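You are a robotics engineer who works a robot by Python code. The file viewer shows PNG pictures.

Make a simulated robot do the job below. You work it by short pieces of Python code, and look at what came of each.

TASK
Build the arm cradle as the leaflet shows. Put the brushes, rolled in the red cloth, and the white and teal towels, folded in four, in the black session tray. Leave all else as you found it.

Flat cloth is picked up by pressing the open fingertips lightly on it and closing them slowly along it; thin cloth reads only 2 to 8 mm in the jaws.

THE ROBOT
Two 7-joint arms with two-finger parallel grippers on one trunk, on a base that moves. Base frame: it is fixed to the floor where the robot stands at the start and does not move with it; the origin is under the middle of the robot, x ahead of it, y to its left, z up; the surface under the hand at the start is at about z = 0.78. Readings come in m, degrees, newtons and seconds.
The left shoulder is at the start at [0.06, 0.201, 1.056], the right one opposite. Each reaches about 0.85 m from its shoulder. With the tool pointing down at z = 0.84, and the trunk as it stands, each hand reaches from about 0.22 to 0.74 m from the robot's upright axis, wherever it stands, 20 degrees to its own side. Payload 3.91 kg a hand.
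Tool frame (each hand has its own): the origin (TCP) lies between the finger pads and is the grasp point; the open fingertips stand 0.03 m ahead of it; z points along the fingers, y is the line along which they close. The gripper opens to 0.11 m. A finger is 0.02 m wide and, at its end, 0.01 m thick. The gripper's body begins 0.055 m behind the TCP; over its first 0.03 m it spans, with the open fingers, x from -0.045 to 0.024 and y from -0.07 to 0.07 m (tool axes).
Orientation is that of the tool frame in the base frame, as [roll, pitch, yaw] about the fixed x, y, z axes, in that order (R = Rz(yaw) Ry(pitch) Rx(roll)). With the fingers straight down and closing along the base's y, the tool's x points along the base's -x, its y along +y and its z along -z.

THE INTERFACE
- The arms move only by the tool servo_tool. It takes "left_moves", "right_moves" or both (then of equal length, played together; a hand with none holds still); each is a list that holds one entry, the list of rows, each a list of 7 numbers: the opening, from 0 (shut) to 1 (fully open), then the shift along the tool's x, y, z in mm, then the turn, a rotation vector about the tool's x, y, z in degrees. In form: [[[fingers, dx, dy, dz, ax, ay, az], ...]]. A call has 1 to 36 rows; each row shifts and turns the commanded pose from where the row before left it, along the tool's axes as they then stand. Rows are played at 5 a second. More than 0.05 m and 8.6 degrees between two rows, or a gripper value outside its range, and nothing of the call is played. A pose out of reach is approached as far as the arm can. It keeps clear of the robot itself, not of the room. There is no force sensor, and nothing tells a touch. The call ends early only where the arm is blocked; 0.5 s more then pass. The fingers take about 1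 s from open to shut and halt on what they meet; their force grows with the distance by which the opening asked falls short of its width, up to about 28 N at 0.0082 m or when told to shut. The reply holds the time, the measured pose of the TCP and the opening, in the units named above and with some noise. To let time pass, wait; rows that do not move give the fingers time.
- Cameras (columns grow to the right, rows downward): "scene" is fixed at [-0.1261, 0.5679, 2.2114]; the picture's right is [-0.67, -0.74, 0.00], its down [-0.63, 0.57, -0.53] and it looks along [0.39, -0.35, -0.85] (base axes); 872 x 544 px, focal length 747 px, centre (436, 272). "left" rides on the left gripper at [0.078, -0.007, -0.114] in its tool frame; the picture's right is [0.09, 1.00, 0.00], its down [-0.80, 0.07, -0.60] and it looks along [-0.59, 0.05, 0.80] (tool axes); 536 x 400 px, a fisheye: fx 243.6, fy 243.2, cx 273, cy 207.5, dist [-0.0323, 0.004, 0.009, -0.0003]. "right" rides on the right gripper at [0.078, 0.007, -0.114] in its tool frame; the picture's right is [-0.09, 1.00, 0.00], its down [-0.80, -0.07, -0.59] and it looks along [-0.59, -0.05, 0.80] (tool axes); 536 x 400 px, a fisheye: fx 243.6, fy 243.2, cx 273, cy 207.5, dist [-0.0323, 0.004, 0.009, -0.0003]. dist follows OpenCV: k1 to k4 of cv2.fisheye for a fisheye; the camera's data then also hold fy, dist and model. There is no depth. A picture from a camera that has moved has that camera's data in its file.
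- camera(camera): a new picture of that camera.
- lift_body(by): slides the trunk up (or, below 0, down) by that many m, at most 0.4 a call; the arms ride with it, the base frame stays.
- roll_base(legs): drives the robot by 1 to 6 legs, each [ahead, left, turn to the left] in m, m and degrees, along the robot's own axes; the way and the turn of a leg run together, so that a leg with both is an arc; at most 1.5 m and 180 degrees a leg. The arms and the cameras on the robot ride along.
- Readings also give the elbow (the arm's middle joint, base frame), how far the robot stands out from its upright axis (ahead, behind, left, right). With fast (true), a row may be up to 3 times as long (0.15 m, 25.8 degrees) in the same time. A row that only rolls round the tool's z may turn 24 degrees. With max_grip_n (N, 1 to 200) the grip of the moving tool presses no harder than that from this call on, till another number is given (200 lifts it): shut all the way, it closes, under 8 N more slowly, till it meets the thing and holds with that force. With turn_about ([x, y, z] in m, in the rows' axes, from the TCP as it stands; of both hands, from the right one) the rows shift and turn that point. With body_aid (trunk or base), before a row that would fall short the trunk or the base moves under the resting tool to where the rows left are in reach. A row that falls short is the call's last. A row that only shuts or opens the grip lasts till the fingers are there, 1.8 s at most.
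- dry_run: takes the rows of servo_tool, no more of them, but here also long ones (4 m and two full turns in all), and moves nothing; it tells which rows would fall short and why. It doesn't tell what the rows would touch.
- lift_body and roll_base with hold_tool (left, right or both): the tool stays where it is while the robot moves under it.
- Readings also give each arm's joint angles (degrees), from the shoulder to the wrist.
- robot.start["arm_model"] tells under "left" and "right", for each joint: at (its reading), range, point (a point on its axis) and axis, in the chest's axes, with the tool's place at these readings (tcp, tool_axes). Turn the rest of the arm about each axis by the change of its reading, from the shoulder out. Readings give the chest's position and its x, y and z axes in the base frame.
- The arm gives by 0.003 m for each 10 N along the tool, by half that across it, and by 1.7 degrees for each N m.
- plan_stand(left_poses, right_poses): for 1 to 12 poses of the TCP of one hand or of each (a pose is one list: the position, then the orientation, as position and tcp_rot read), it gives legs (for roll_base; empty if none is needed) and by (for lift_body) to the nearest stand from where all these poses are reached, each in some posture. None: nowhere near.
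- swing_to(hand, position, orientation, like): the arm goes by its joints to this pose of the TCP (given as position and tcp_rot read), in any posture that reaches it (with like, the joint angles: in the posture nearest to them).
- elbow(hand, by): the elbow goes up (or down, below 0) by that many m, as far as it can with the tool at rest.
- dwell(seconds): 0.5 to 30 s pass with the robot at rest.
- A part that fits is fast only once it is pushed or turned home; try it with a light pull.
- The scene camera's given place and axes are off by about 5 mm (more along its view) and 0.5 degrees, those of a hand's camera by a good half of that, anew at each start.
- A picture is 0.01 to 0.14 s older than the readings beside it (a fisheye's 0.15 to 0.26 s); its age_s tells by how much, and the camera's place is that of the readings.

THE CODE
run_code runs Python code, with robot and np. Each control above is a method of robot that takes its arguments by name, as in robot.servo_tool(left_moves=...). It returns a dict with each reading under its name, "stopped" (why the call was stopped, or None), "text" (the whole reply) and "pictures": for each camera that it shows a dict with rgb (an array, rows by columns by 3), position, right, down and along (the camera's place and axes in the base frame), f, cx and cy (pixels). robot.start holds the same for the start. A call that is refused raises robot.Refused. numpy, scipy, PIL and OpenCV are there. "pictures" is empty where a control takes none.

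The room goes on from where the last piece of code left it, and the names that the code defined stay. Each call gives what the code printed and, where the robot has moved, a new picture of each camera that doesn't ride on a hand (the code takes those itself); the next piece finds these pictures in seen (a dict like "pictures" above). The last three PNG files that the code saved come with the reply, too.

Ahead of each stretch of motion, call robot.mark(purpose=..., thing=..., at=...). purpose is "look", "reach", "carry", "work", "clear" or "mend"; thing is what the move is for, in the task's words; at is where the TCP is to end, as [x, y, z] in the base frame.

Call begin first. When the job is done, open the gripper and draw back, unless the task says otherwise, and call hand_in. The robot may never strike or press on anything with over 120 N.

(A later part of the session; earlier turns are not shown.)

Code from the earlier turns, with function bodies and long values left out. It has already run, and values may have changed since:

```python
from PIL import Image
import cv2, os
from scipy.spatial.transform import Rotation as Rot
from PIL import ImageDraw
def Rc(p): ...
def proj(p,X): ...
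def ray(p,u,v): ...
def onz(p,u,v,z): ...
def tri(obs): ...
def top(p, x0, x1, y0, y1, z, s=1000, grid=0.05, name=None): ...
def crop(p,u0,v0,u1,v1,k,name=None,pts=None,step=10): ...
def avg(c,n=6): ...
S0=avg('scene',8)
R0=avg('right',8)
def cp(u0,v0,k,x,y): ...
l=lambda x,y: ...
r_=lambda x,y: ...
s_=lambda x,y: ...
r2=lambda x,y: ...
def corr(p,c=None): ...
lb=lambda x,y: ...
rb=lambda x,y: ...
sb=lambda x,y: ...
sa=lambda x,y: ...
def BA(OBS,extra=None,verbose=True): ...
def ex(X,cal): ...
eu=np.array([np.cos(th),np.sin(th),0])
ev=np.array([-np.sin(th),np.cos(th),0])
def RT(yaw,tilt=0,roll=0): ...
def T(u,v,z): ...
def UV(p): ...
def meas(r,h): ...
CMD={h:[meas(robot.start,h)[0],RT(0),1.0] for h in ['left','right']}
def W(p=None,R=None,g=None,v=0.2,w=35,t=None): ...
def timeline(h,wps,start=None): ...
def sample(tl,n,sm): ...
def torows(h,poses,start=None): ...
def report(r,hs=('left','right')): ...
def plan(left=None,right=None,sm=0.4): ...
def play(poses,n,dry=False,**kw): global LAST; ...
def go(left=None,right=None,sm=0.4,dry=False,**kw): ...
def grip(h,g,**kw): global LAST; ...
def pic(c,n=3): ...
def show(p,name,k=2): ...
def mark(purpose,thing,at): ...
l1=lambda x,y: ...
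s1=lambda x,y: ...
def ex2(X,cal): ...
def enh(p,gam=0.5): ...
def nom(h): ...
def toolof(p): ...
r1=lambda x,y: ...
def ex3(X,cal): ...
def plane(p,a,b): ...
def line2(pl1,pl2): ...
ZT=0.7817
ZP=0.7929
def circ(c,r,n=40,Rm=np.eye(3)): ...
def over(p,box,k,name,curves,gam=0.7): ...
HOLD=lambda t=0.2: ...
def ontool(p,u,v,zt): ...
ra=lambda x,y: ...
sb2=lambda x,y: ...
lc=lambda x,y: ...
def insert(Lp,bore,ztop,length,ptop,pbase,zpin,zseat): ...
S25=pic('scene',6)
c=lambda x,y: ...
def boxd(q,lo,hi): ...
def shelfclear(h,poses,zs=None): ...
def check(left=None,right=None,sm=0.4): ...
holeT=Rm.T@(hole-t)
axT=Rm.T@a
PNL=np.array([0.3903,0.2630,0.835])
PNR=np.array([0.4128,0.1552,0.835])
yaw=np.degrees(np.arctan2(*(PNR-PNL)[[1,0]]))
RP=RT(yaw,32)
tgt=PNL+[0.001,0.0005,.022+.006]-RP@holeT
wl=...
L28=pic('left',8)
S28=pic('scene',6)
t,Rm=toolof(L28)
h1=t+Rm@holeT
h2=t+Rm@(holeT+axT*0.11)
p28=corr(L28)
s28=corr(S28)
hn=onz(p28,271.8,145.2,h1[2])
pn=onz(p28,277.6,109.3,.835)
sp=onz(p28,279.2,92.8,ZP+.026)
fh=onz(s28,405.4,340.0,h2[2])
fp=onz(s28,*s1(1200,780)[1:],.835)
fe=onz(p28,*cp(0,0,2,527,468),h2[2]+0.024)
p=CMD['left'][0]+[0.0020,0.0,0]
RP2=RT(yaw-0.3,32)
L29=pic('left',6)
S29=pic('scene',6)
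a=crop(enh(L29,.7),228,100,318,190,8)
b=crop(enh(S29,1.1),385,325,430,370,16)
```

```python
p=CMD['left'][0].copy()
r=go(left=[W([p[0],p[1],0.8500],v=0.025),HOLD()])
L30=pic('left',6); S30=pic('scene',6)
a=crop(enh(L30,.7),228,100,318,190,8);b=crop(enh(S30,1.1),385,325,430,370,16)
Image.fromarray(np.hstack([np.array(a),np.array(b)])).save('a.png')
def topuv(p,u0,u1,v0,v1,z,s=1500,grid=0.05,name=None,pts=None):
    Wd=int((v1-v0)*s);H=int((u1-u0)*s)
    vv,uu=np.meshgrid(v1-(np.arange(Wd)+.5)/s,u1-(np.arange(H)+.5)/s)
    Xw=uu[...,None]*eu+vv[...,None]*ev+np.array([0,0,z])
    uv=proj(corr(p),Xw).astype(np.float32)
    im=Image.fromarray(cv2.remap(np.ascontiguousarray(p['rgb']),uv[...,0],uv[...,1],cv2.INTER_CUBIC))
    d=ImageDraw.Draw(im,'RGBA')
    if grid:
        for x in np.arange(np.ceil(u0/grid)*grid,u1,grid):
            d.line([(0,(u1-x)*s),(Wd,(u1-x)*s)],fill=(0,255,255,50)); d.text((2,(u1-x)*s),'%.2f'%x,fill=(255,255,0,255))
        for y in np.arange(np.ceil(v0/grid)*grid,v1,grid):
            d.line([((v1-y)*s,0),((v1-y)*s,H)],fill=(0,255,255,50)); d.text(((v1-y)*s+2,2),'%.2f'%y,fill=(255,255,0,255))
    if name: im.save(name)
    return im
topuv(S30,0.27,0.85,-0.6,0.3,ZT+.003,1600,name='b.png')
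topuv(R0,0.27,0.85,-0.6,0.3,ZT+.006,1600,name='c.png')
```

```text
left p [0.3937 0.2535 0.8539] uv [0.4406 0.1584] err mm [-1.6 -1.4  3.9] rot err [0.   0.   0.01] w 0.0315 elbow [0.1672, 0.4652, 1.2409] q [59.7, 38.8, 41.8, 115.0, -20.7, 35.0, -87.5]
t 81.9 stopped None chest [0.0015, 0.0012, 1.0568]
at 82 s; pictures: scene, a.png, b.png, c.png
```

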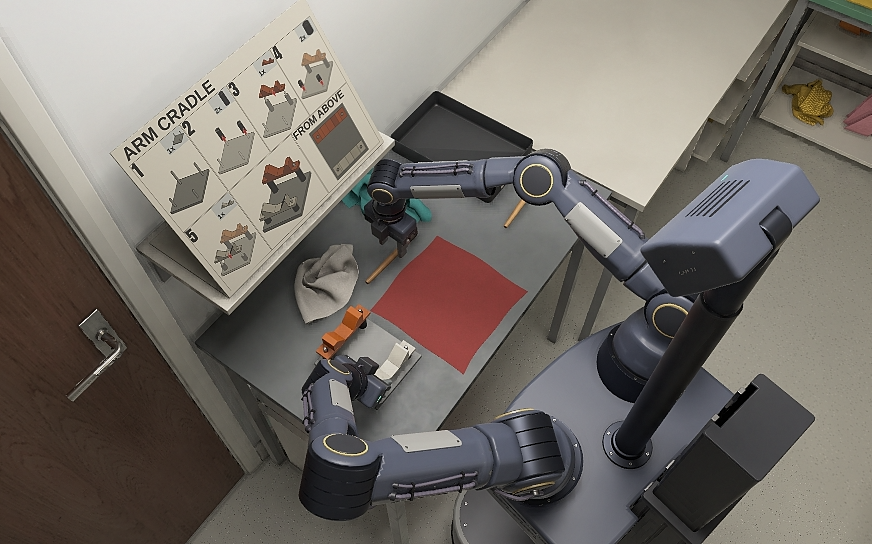

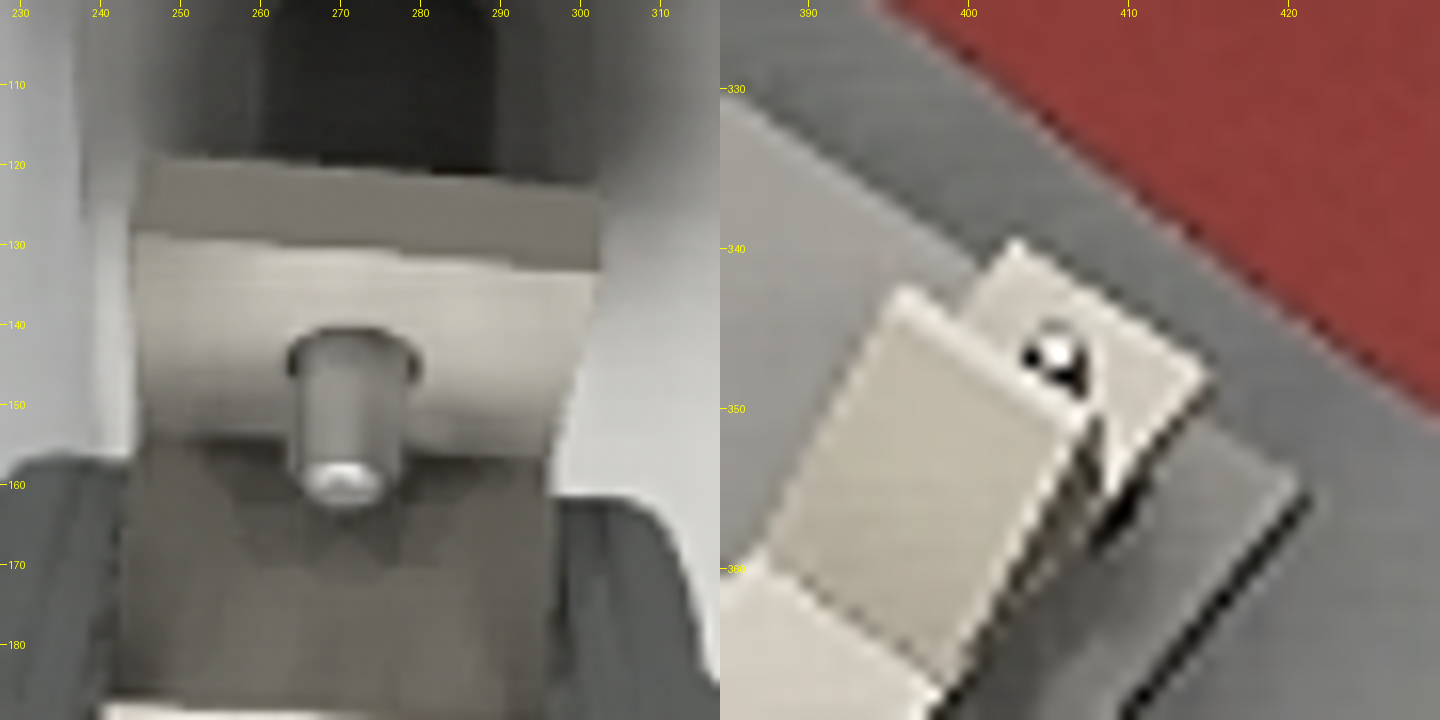

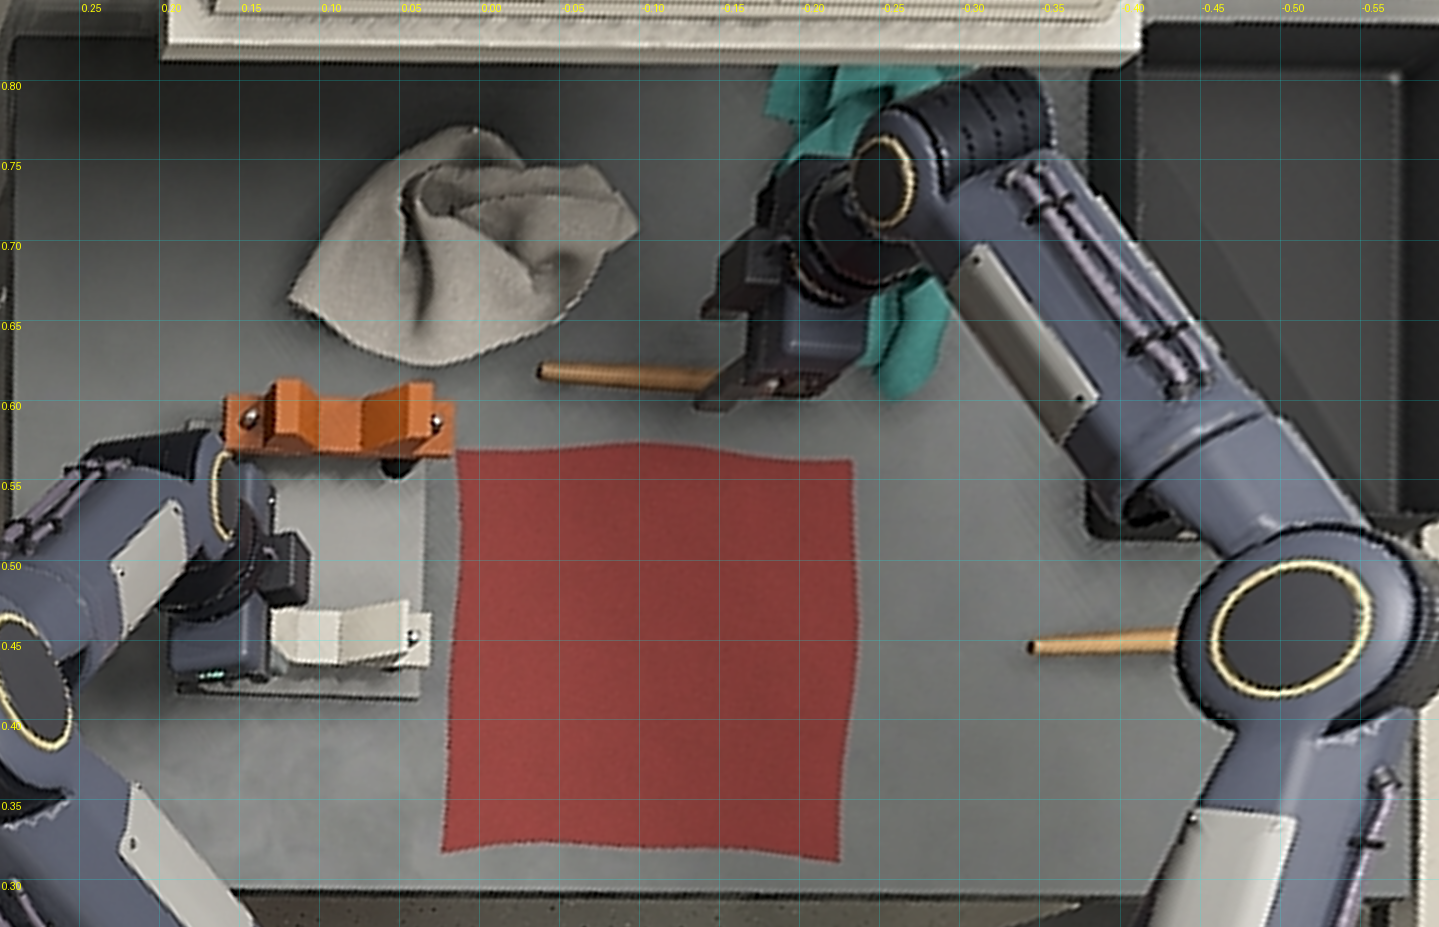

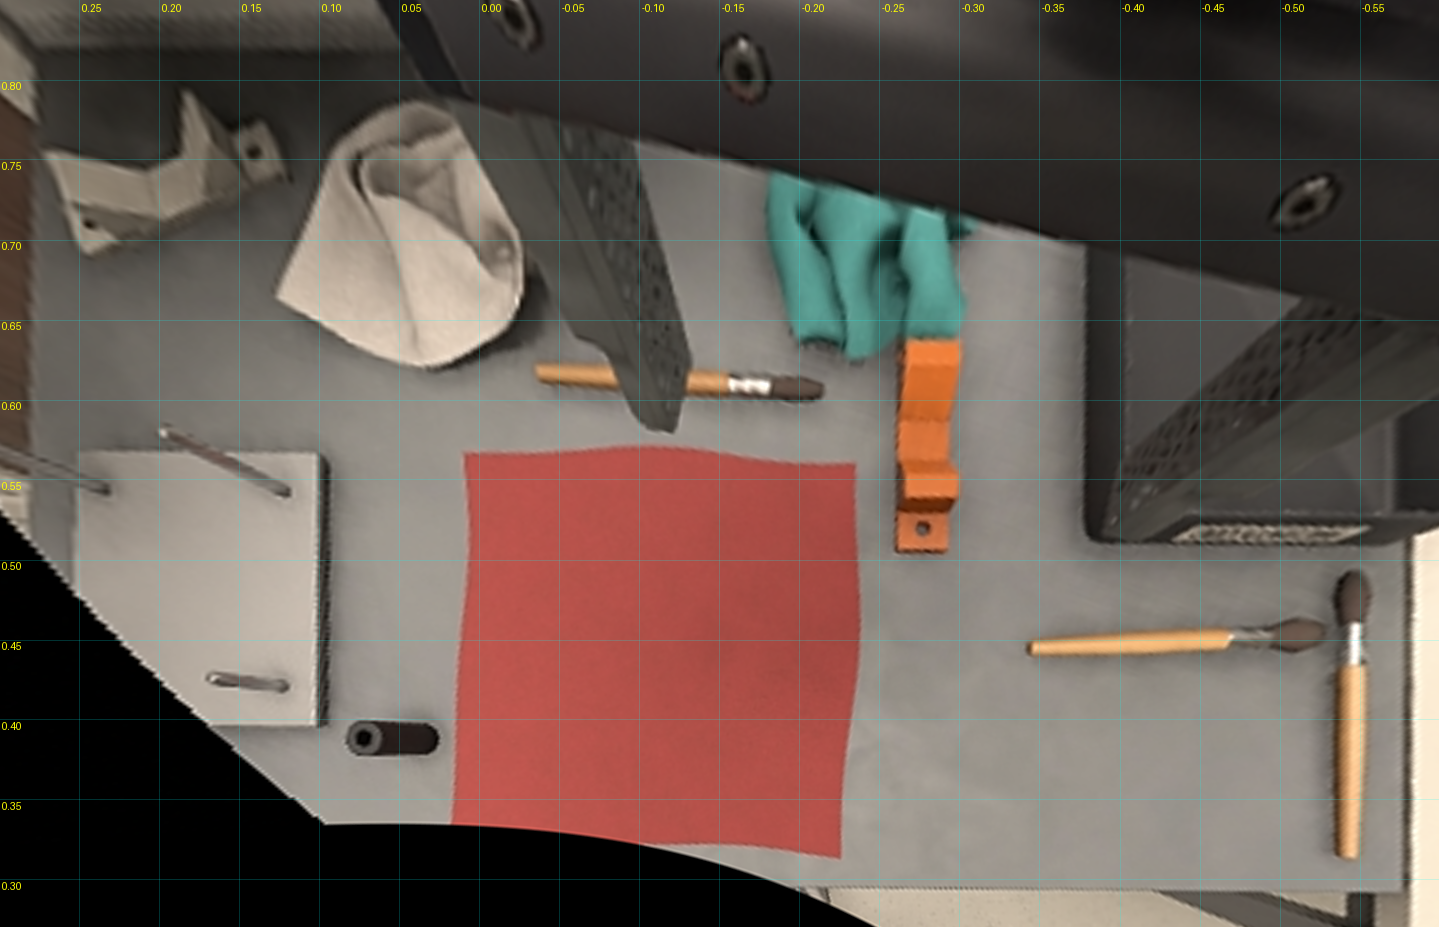

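```python
def RU(yaw,tilt=0,roll=0): return RT(13+yaw,tilt,roll)
p=CMD['left'][0].copy()
WL=T(0.36,0.10,0.92)
wl=[W(p+[0,0,.06]+ev*.012,v=0.13),W(WL,RU(-90,12),0.38,v=0.15),HOLD()]
check(left=wl)
mark('clear','pale saddle of the arm cradle',WL)
go(left=[W(p+[0,0,.003],g=0.5,t=0.6),HOLD(.2)],sm=0.2)
go(left=wl)
R31=pic('right',4); L31=pic('left',4); show(L31,'l.png')
topuv(R31,0.55,0.68,-0.25,-0.03,ZT+.0065,5000,0.01,name='a.png')
print(UV(toolof(R31)[0]))
print(UV(tri([(corr(S0),645.5,207.5),(corr(R0),51.5,77)])[0]))
```

```text
left shelf clearance min 0.140 at row 2; wrist reach max 0.354
every row is in reach
left p [0.3949 0.254  0.8531] uv [0.4419 0.1587] err mm [-0.4 -0.9  0.1] rot err [-0.17  0.31 -0.  ] w 0.0553 elbow [0.167, 0.4642, 1.2427] q [59.6, 38.8, 41.8, 114.8, -20.6, 35.4, -87.4]
t 83.5 stopped None chest [0.002, 0.0015, 1.0567]
left p [0.3269 0.1768 0.9224] uv [0.3583 0.0987] err mm [-1.4 -1.6  2.4] rot err [ 0.02 -0.1   0.32] w 0.0422 elbow [0.1446, 0.362, 1.34] q [32.5, 17.1, 38.5, 132.3, -33.5, 36.6, -45.2]
t 85.4 stopped None chest [0.0018, 0.001, 1.0563]
[ 0.6113 -0.1277  0.8512]
[ 0.2021 -0.5966  0.7684]
at 85 s; pictures: scene, l.png, a.png
```

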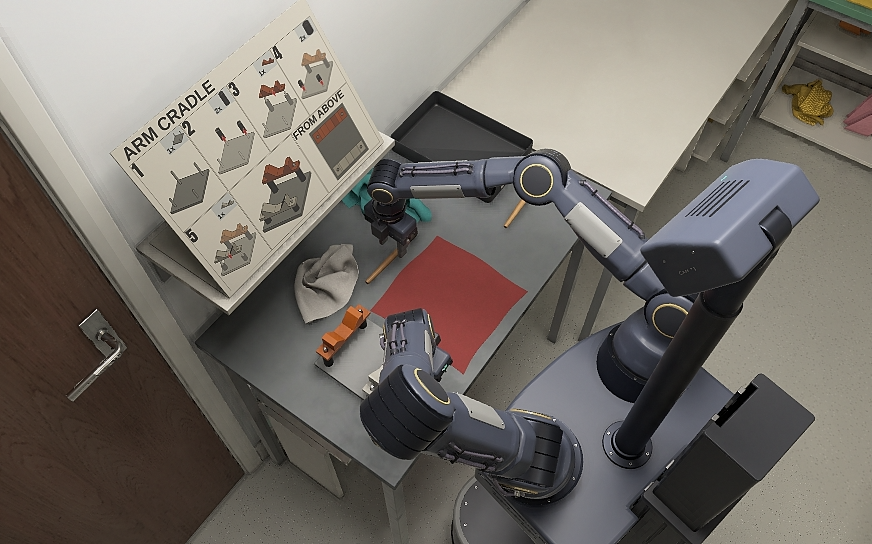

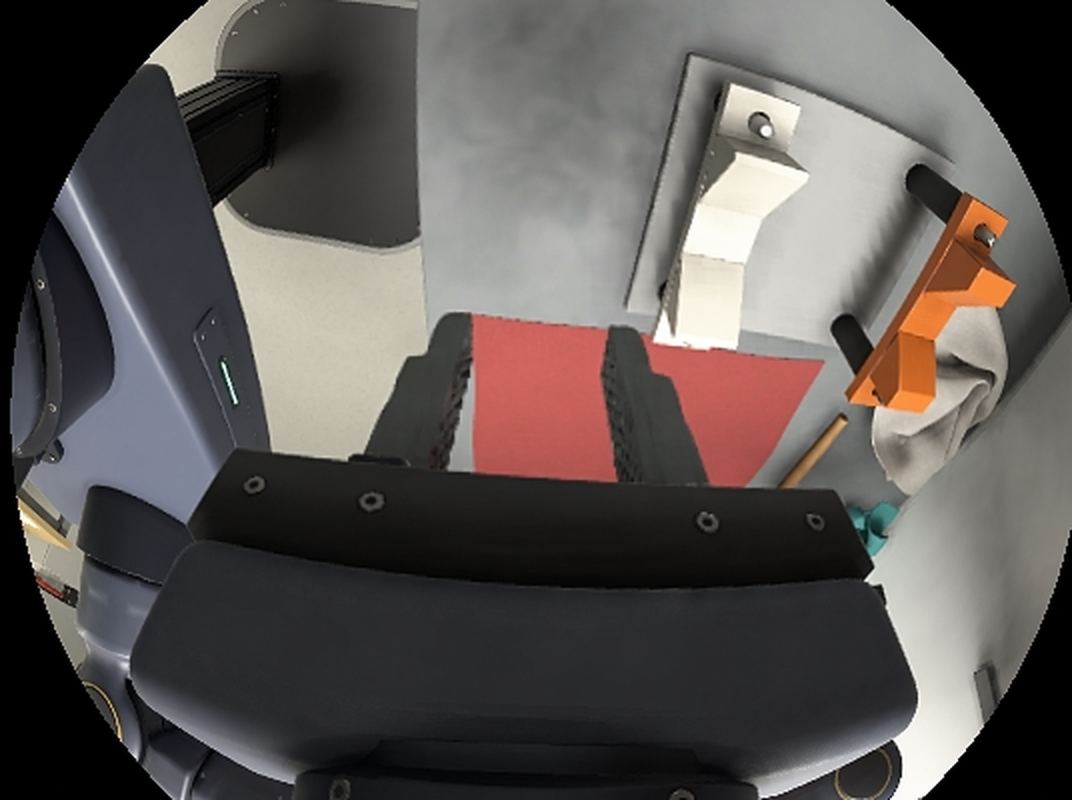

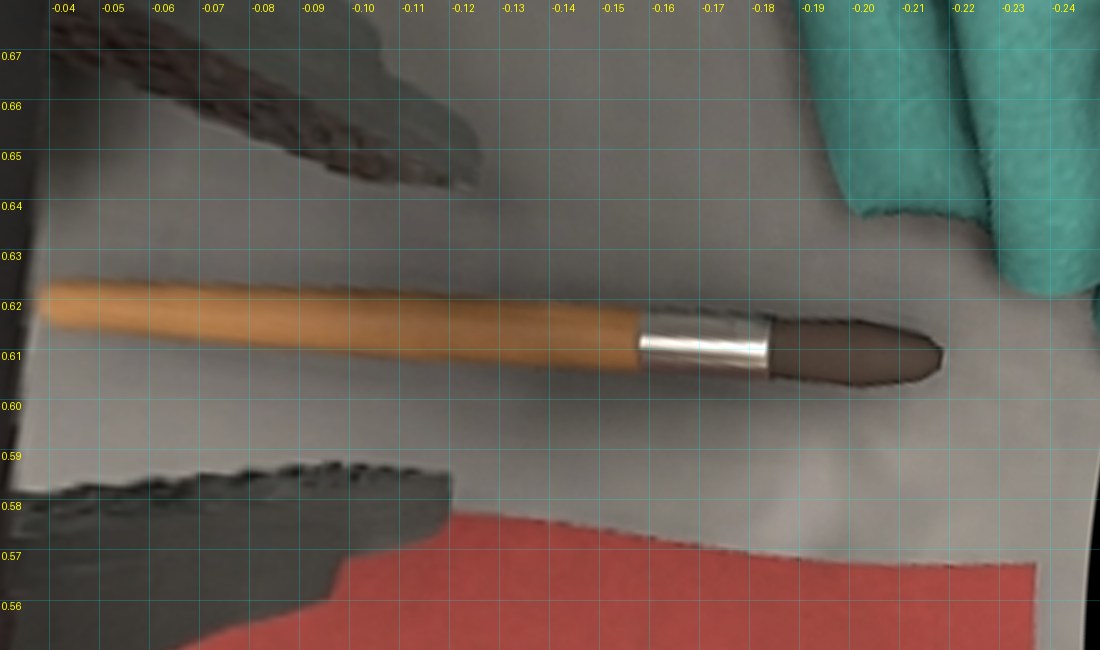

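```python
p=CMD['right'][0]+eu*0.002; p[2]=0.8140
mark('reach','brush',p)
go(right=[W(p,RU(86.8),0.32,v=0.08)])
r=grip('right',0.0)
if r['right_gripper_width']>0.006:
    D1=T(0.405,-0.106,0.8165)
    mark('carry','brush',D1)
    go(right=[W(p+[0,0,.03]-eu*.01,v=0.12),W(D1+[0,0,.03]+eu*.01,RU(90)),W(D1,v=0.08)])
R32=pic('right',3); show(R32,'r.png')
```

```text
right p [0.6257 0.0134 0.8143] uv [ 0.6127 -0.1277] err mm [-0.6 -1.9  0.3] rot err [-0.02  0.1  -0.2 ] w 0.0356 elbow [0.3876, -0.1577, 1.133] q [-11.8, 80.6, 19.2, 43.1, -41.2, 69.4, -64.3]
t 86.9 stopped None chest [0.0018, 0.0011, 1.0563]
right p [0.626  0.0134 0.8142] uv [ 0.613  -0.1278] err mm [-0.3 -1.9  0.2] rot err [-0.03  0.2  -0.2 ] w 0.0131 elbow [0.3866, -0.1538, 1.1297] q [-11.8, 80.7, 19.2, 42.8, -41.2, 69.6, -64.4]
t 87.6 stopped None chest [0.0018, 0.0011, 1.0563]
right p [ 0.4177 -0.0131  0.8163] uv [ 0.404  -0.1067] err mm [-0.8 -0.9 -0.2] rot err [-0.19 -0.05  0.1 ] w 0.0131 elbow [0.3335, -0.2046, 1.251] q [-13.5, 56.3, 14.7, 103.1, -50.1, 41.9, -36.5]
t 90.0 stopped None chest [0.0019, 0.001, 1.0569]
at 90 s; pictures: scene, r.png
```

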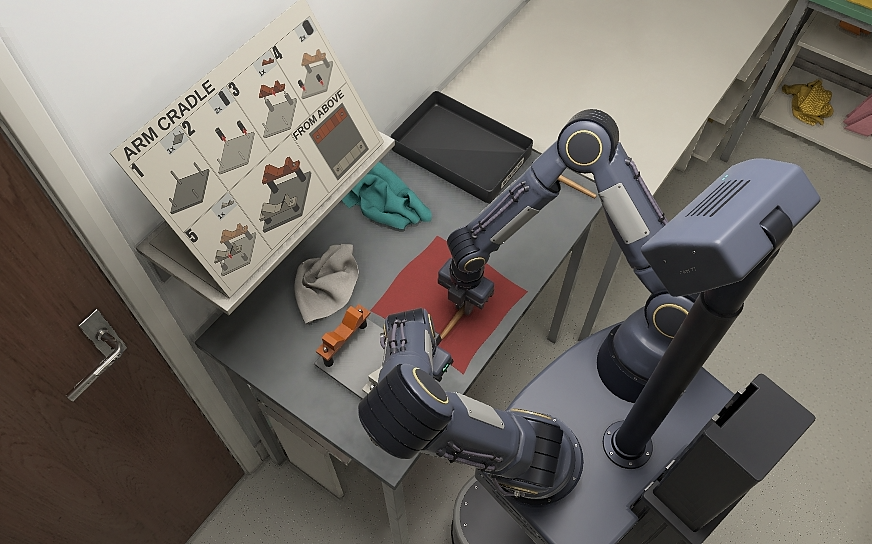

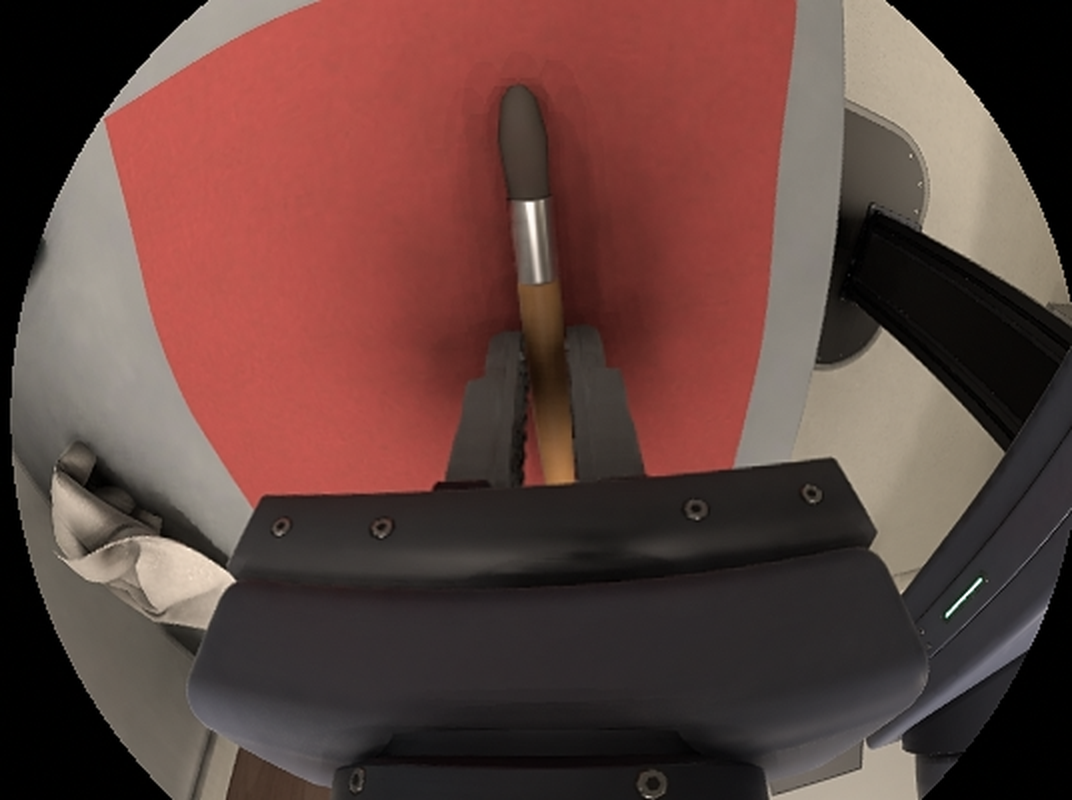

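```python
p=CMD['right'][0].copy()
mark('clear','brush',p+[0,0,.04])
grip('right',0.24)
B2=T(0.4495,-0.435,0.8140)
mark('reach','second brush',B2)
wr=[W(p+[0,0,.04],v=0.13),W(B2+[0,0,.04]+ev*.02,RU(93),0.32,v=0.22),W(B2+[0,0,.028],v=0.1),HOLD(.2)]
go(right=wr)
R33=pic('right',3); print(UV(toolof(R33)[0]))
topuv(R33,0.29,0.53,-0.6,-0.32,ZT+.0065,4000,0.01,name='a.png')
```

```text
right p [ 0.4173 -0.0128  0.8163] uv [ 0.4037 -0.1063] err mm [-1.2 -0.6 -0.2] rot err [-0.19 -0.05  0.1 ] w 0.0265 elbow [0.3363, -0.2042, 1.2558] q [-13.6, 56.3, 14.7, 103.1, -50.1, 42.0, -36.4]
t 90.8 stopped None chest [0.0019, 0.001, 1.0569]
right p [ 0.5343 -0.324   0.8428] uv [ 0.4477 -0.4359] err mm [-1.5 -1.3  0.8] rot err [-0.06  0.19  0.1 ] w 0.0352 elbow [0.2871, -0.3831, 1.2274] q [26.0, 48.3, 19.4, 82.4, -43.2, 54.7, -92.5]
t 94.6 stopped None chest [0.0013, -0.0007, 1.0576]
[ 0.4493 -0.4364  0.842 ]
at 95 s; pictures: scene, a.png
```

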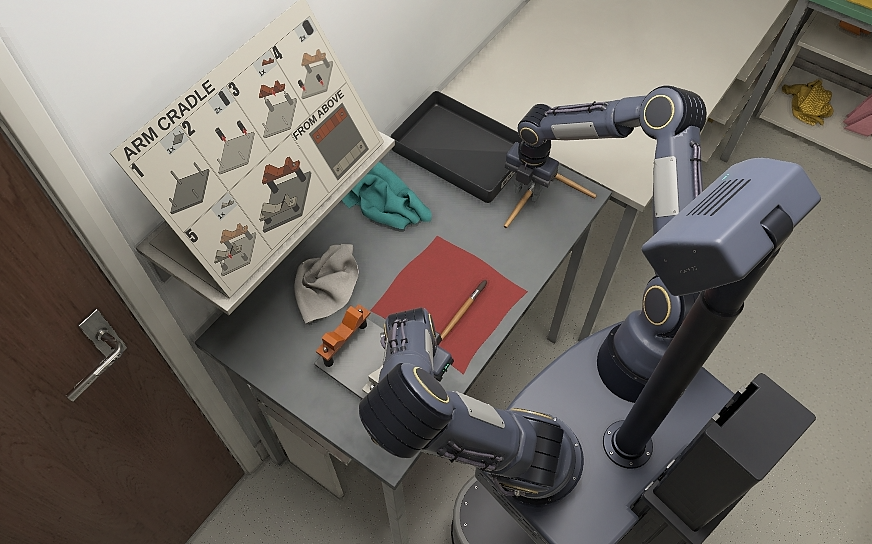

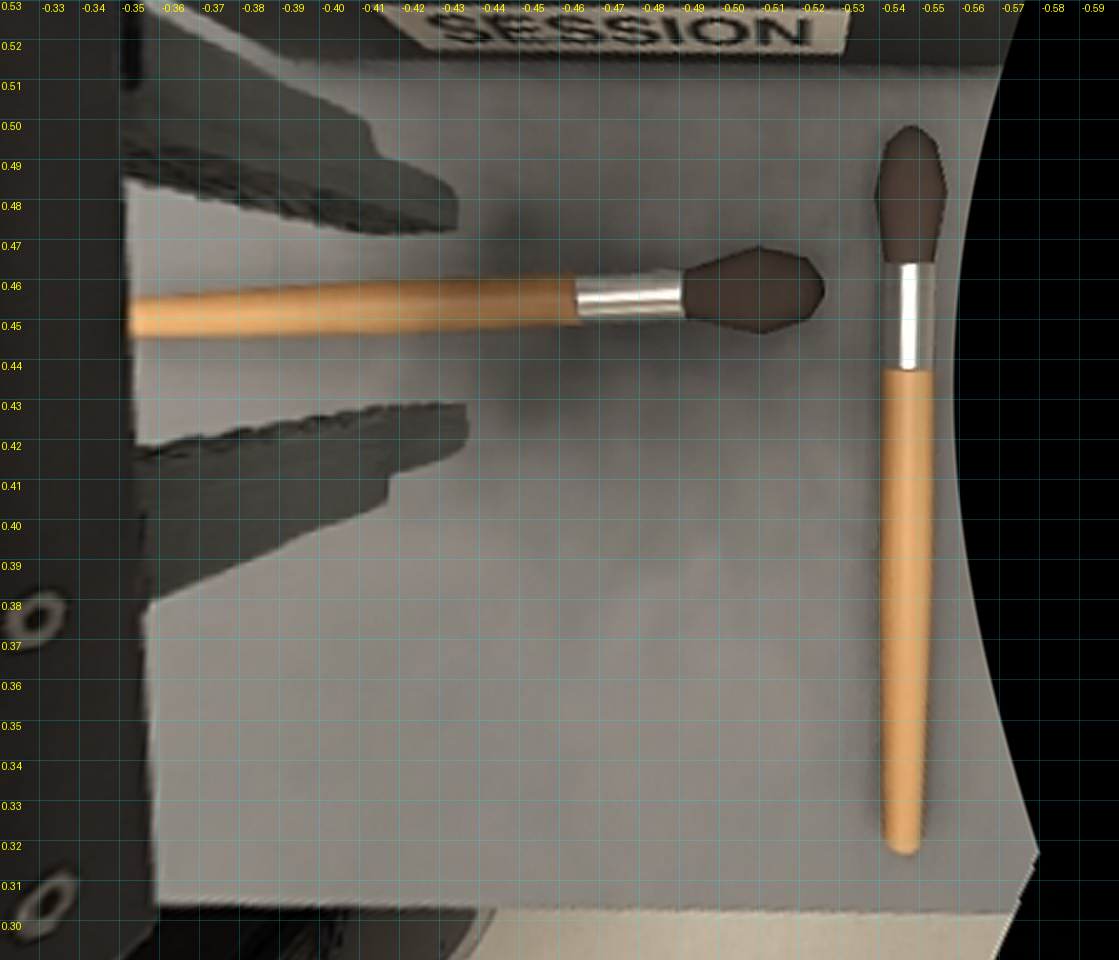

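```python
S33=pic('scene',3); topuv(S33,0.28,0.6,-0.27,0.05,ZT+.008,3000,0.02,name='a.png')
p=CMD['right'][0]+eu*0.0035; p[2]=0.8138
go(right=[W(p,RU(92),v=0.08)])
r=grip('right',0.0)
if r['right_gripper_width']>0.006:
    D2=T(0.4305,-0.106,0.8160)
    mark('carry','second brush',D2)
    go(right=[W(p+[0,0,.035]+ev*.01,v=0.12),W(D2+[0,0,.035]-ev*.015+eu*.006,RU(90),v=0.22),W(D2+[0,0,.022]+eu*.002,v=0.1),HOLD(.2)])
R34=pic('right',3); show(R34,'r.png')
```

```text
right p [ 0.5375 -0.3244  0.8139] uv [ 0.4507 -0.437 ] err mm [-1.7 -2.5  0.1] rot err [ 0.32 -0.02 -0.1 ] w 0.0352 elbow [0.2975, -0.3835, 1.2134] q [26.3, 51.7, 18.1, 81.4, -44.1, 51.7, -91.3]
t 95.6 stopped None chest [0.0013, -0.0007, 1.0576]
right p [ 0.537  -0.3247  0.8142] uv [ 0.4502 -0.4372] err mm [-2.2 -2.8  0.4] rot err [ 0.29  0.08 -0.  ] w 0.0133 elbow [0.2988, -0.388, 1.2137] q [26.3, 51.7, 18.1, 81.5, -44.1, 51.7, -91.4]
t 96.4 stopped None chest [0.0013, -0.0007, 1.0576]
right p [ 0.4452 -0.0066  0.8382] uv [ 0.4323 -0.1066] err mm [-0.1 -0.6  0.2] rot err [-0.19 -0.04 -0.  ] w 0.0133 elbow [0.3344, -0.2112, 1.2578] q [-12.8, 55.7, 16.8, 97.4, -46.5, 47.5, -41.6]
t 99.8 stopped None chest [0.0016, -0.0001, 1.0547]
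at 100 s; pictures: scene, a.png, r.png
```

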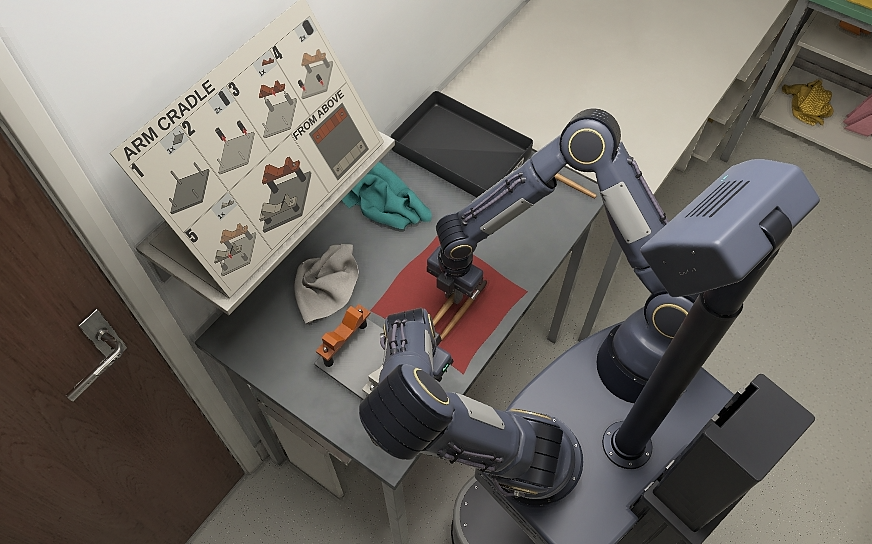

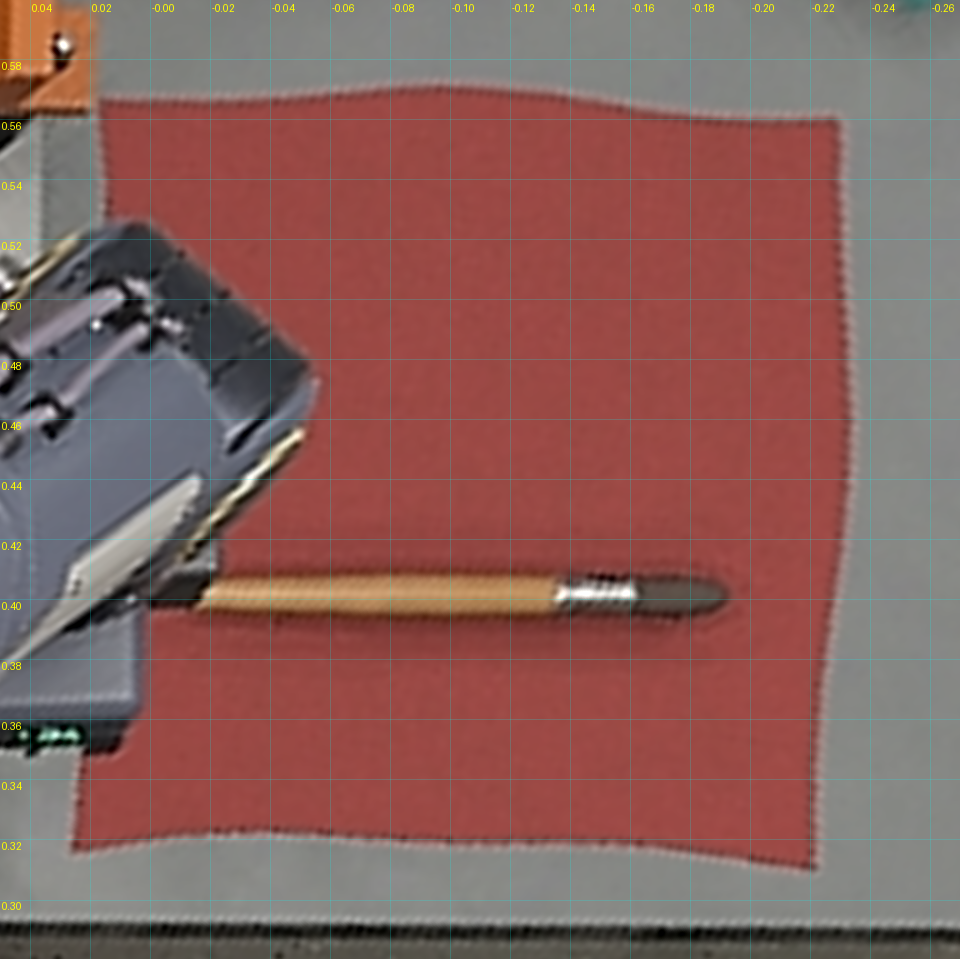

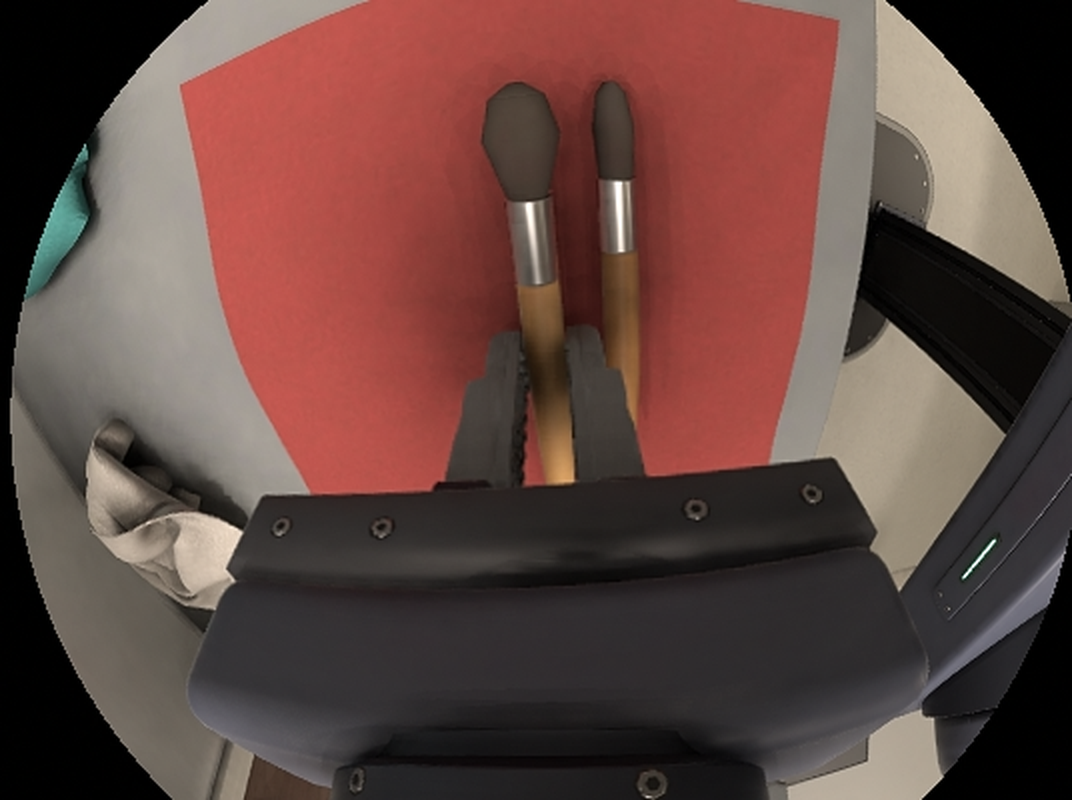

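```python
go(right=[W(D2,v=0.07)])
mark('clear','second brush',D2+[0,0,.04])
grip('right',0.2)
B3=T(0.407,-0.5455,0.8138)
mark('reach','third brush',B3)
wr=[W(D2+[0,0,.045],v=0.13),W(B3+[0,0,.045]+ev*.02,RU(-0.6),0.32,v=0.22,w=38),W(B3+[0,0,.028],v=0.1),HOLD(.2)]
check(right=wr)
go(right=wr)
R35=pic('right',3); print(UV(toolof(R35)[0]))
topuv(R35,0.29,0.53,-0.62,-0.47,ZT+.0065,4000,0.01,name='a.png')
S35=pic('scene',3); topuv(S35,0.28,0.6,-0.27,0.05,ZT+.008,3000,0.02,name='b.png')
```

```text
right p [ 0.4425 -0.0084  0.8159] uv [ 0.4293 -0.1077] err mm [-0.8 -2.  -0.1] rot err [-0.19 -0.04  0.  ] w 0.0133 elbow [0.3385, -0.2004, 1.2445] q [-12.9, 58.2, 15.1, 97.7, -48.2, 44.5, -40.2]
t 100.9 stopped None chest [0.0016, -0.0001, 1.0547]
right p [ 0.4427 -0.0086  0.8163] uv [ 0.4294 -0.108 ] err mm [-0.6 -2.2  0.3] rot err [-0.22  0.05 -0.  ] w 0.0223 elbow [0.3385, -0.2004, 1.2445] q [-12.9, 58.2, 15.2, 97.7, -48.2, 44.7, -40.3]
t 101.7 stopped None chest [0.0016, 0.0, 1.0547]
right shelf clearance min 0.156 at row 2; wrist reach max 0.518
every row is in reach
right p [ 0.5177 -0.441   0.8415] uv [ 0.4052 -0.5462] err mm [-1.6 -1.  -0.3] rot err [ 0.   0.  -0.1] w 0.0353 elbow [0.2768, -0.3845, 1.2392] q [26.7, 45.8, 0.3, 75.2, -23.0, 52.1, -25.6]
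t 106.4 stopped None chest [0.0023, -0.0009, 1.0551]
[ 0.4047 -0.5473  0.8405]
at 106 s; pictures: scene, a.png, b.png
```

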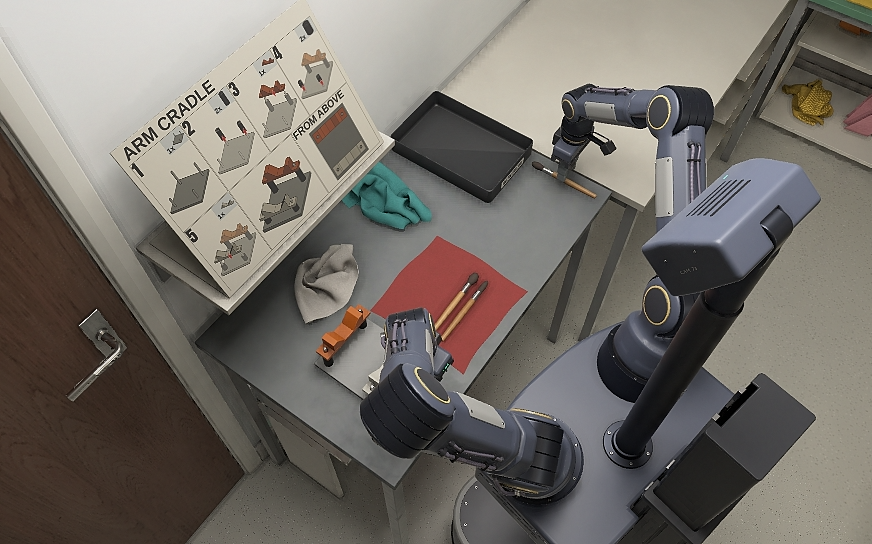

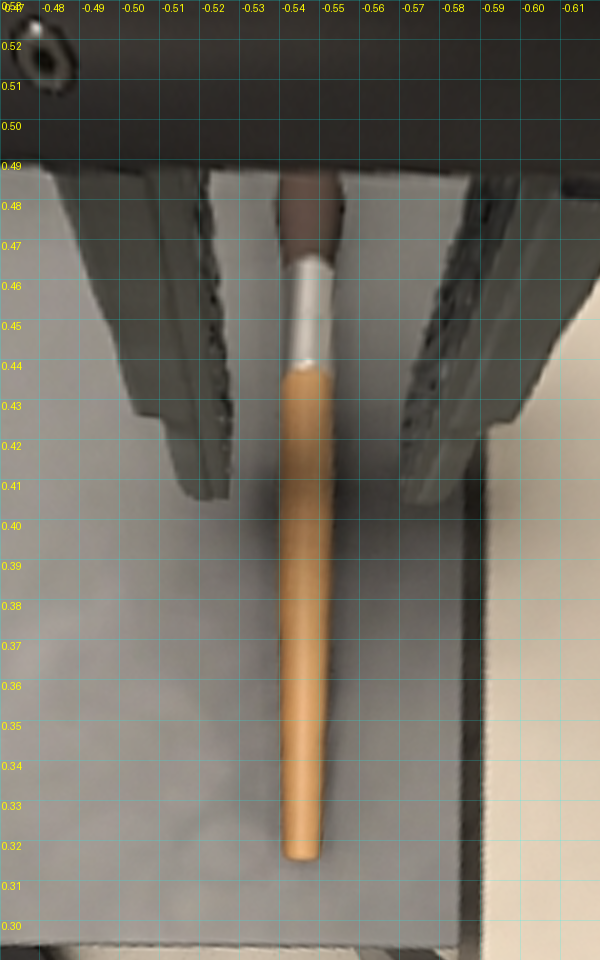

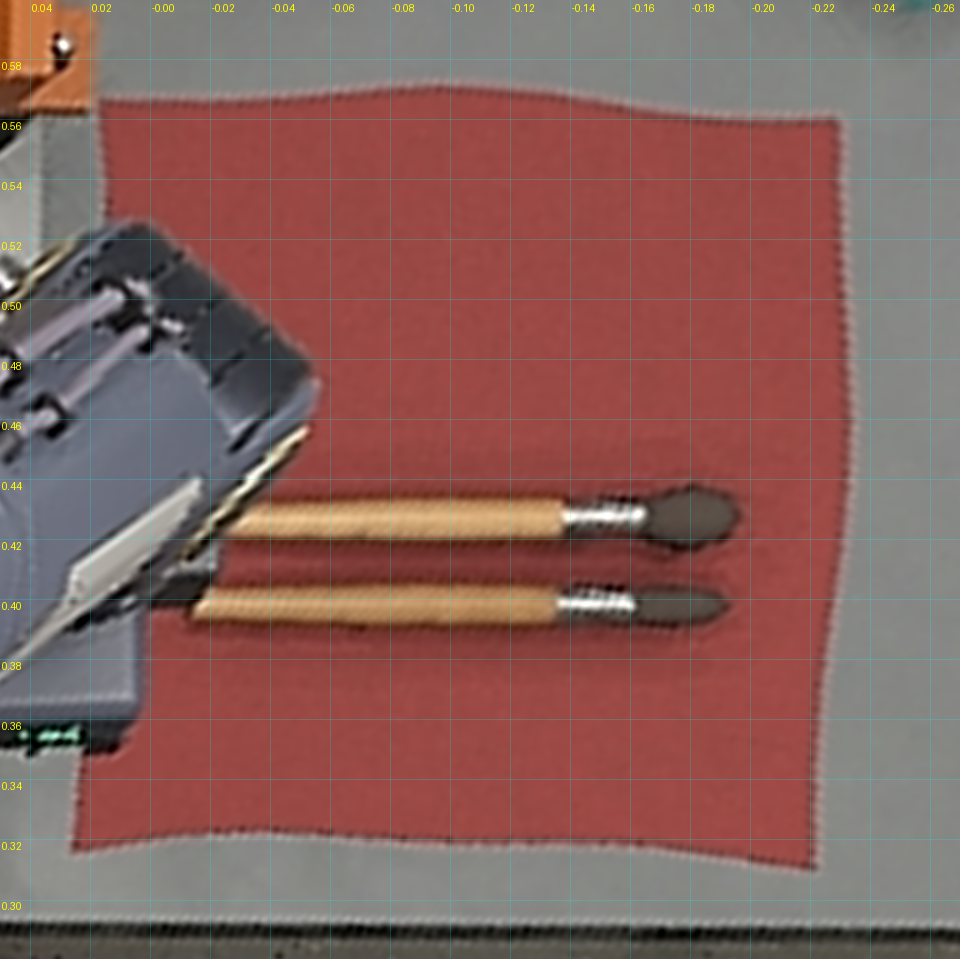

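```python
p=CMD['right'][0]+eu*0.002+ev*0.001; p[2]=0.8145
go(right=[W(p,v=0.08)])
r=grip('right',0.0)
if r['right_gripper_width']>0.006:
    D3=T(0.4155,-0.104,0.8275)
    mark('carry','third brush',D3)
    go(right=[W(p+[0,0,.04]+ev*.01-eu*.005,v=0.12),W(D3+[0,0,.025]-ev*.02,RU(90),v=0.22,w=38),W(D3,v=0.08),HOLD(.2)])
R36=pic('right',3); show(R36,'r.png')
```

```text
right p [ 0.5198 -0.4392  0.8141] uv [ 0.4077 -0.5449] err mm [-1.2 -0.7 -0.4] rot err [ 0.2   0.04 -0.2 ] w 0.0353 elbow [0.2883, -0.3862, 1.2251] q [27.2, 49.0, -0.1, 74.5, -23.4, 49.4, -25.3]
t 107.5 stopped None chest [0.0024, -0.001, 1.0551]
right p [ 0.5199 -0.4389  0.8141] uv [ 0.4078 -0.5446] err mm [-1.1 -0.4 -0.4] rot err [ 0.17  0.14 -0.2 ] w 0.0134 elbow [0.2883, -0.3862, 1.2251] q [27.2, 49.0, -0.1, 74.5, -23.3, 49.5, -25.3]
t 108.4 stopped None chest [0.0024, -0.0009, 1.0551]
right p [ 0.4291 -0.0081  0.8268] uv [ 0.4163 -0.1044] err mm [ 0.9 -0.2 -0.7] rot err [-0.03 -0.31 -0.2 ] w 0.0134 elbow [0.3299, -0.2049, 1.2588] q [-13.7, 55.9, 15.5, 101.0, -48.3, 43.9, -38.1]
t 112.9 stopped None chest [0.0018, 0.0006, 1.0567]
at 113 s; pictures: scene, r.png
```

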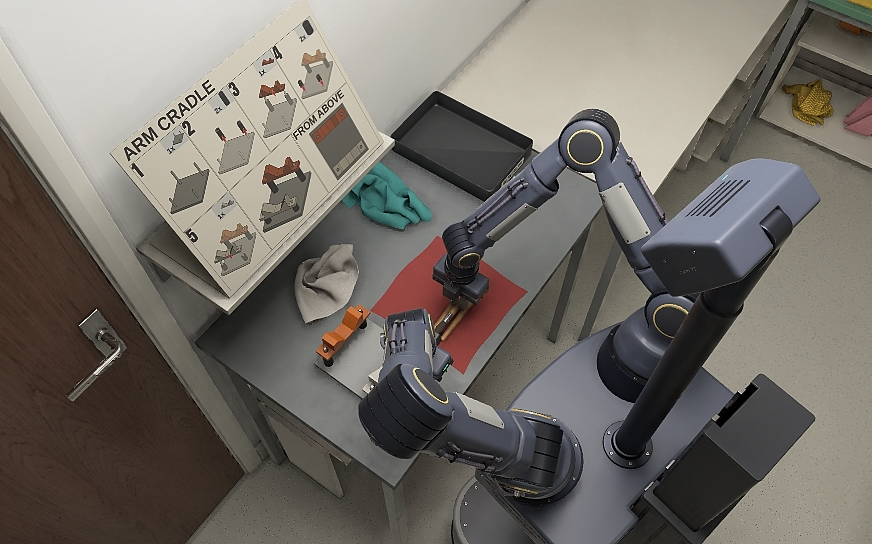

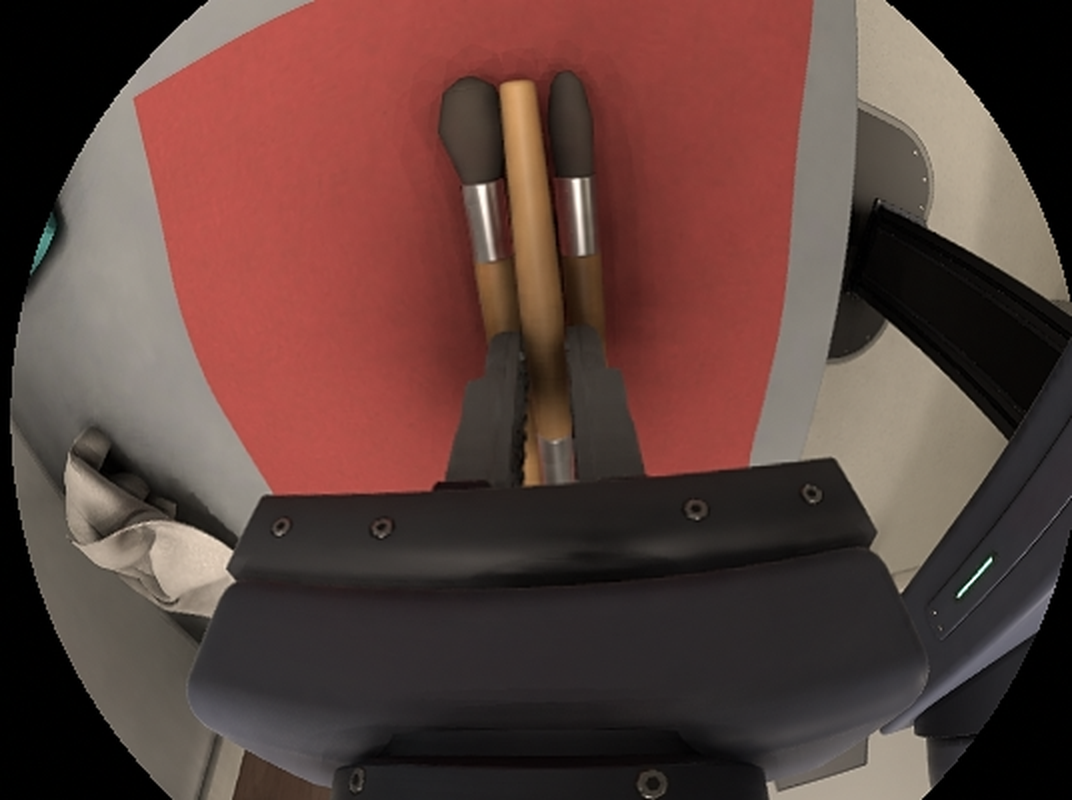

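```python
mark('clear','third brush',D3+[0,0,.03])
grip('right',0.2)
PL=T(0.353,-0.035,0.84); PR=T(0.348,-0.170,0.84)
wr=[W(D3+[0,0,.03],v=0.12),W(PR+[0,0,.012],RU(90),0.4,v=0.15),W(PR,v=0.08),HOLD(.4)]
wl=[HOLD(.4),W(T(0.353,0.0,0.88),RU(-90),0.4,v=0.15),W(PL,v=0.1),HOLD(.4)]
check(left=wl,right=wr)
check(left=wl+[W(PL-[0,0,.03])],right=wr+[W(PR-[0,0,.03])])
```

```text
right p [ 0.4281 -0.0089  0.8271] uv [ 0.4151 -0.105 ] err mm [-0.1 -1.  -0.4] rot err [-0.03 -0.31 -0.2 ] w 0.0223 elbow [0.3319, -0.2071, 1.255] q [-13.6, 55.8, 15.4, 101.1, -48.4, 43.8, -38.1]
t 113.7 stopped None chest [0.0018, 0.0007, 1.0567]
left shelf clearance min 0.196 at row 0; wrist reach max 0.331
right shelf clearance min 0.176 at row 1; wrist reach max 0.416
every row is in reach
left shelf clearance min 0.196 at row 0; wrist reach max 0.333
right shelf clearance min 0.176 at row 1; wrist reach max 0.416
every row is in reach
at 114 s; pictures: scene
```

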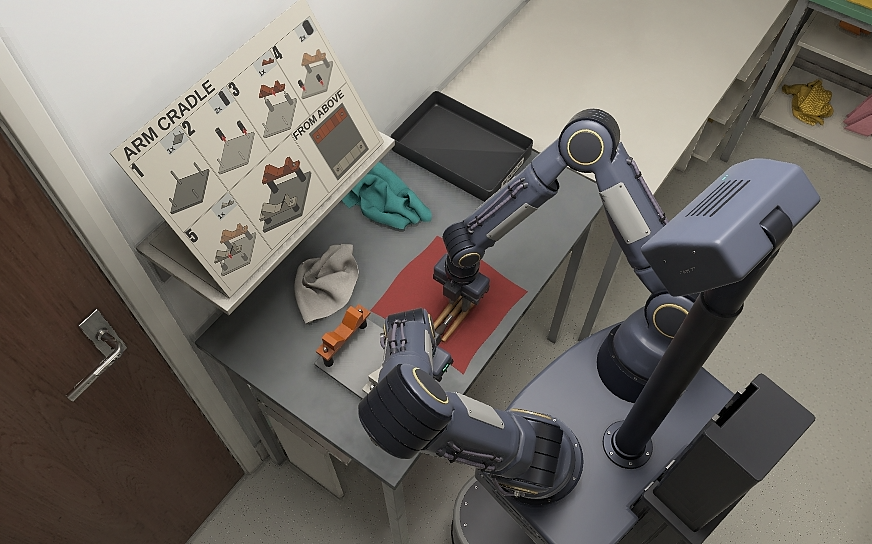

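```python
mark('reach','red cloth',(PL+PR)/2-[0,0,.029])
go(left=wl,right=wr)
L37=pic('left',3);R37=pic('right',3)
print(UV(toolof(L37)[0]),UV(toolof(R37)[0]))
a=topuv(L37,0.28,0.50,-0.13,0.07,ZT+.002,3500,0.01);b=topuv(R37,0.28,0.50,-0.27,-0.07,ZT+.002,3500,0.01)
Image.fromarray(np.hstack([np.array(a),np.array(b)])).save('a.png')
```

```text
left p [0.3503 0.0441 0.841 ] uv [ 0.3512 -0.0358] err mm [-1.5 -1.2  1. ] rot err [ 0.1   0.02 -0.  ] w 0.0434 elbow [0.3107, 0.2498, 1.277] q [-7.4, 48.1, 23.2, 119.4, -59.7, 42.1, 2.4]
right p [ 0.3771 -0.089   0.8397] uv [ 0.3474 -0.1715] err mm [-0.2 -1.6 -0.3] rot err [-0.03 -0.31 -0.3 ] w 0.0434 elbow [0.289, -0.2568, 1.2972] q [-7.5, 43.8, 12.7, 118.4, -51.8, 36.5, -38.4]
t 117.0 stopped None chest [0.0012, -0.0002, 1.0552]
[ 0.3496 -0.0348  0.8424] [ 0.3492 -0.1711  0.8387]
at 117 s; pictures: scene, a.png
```

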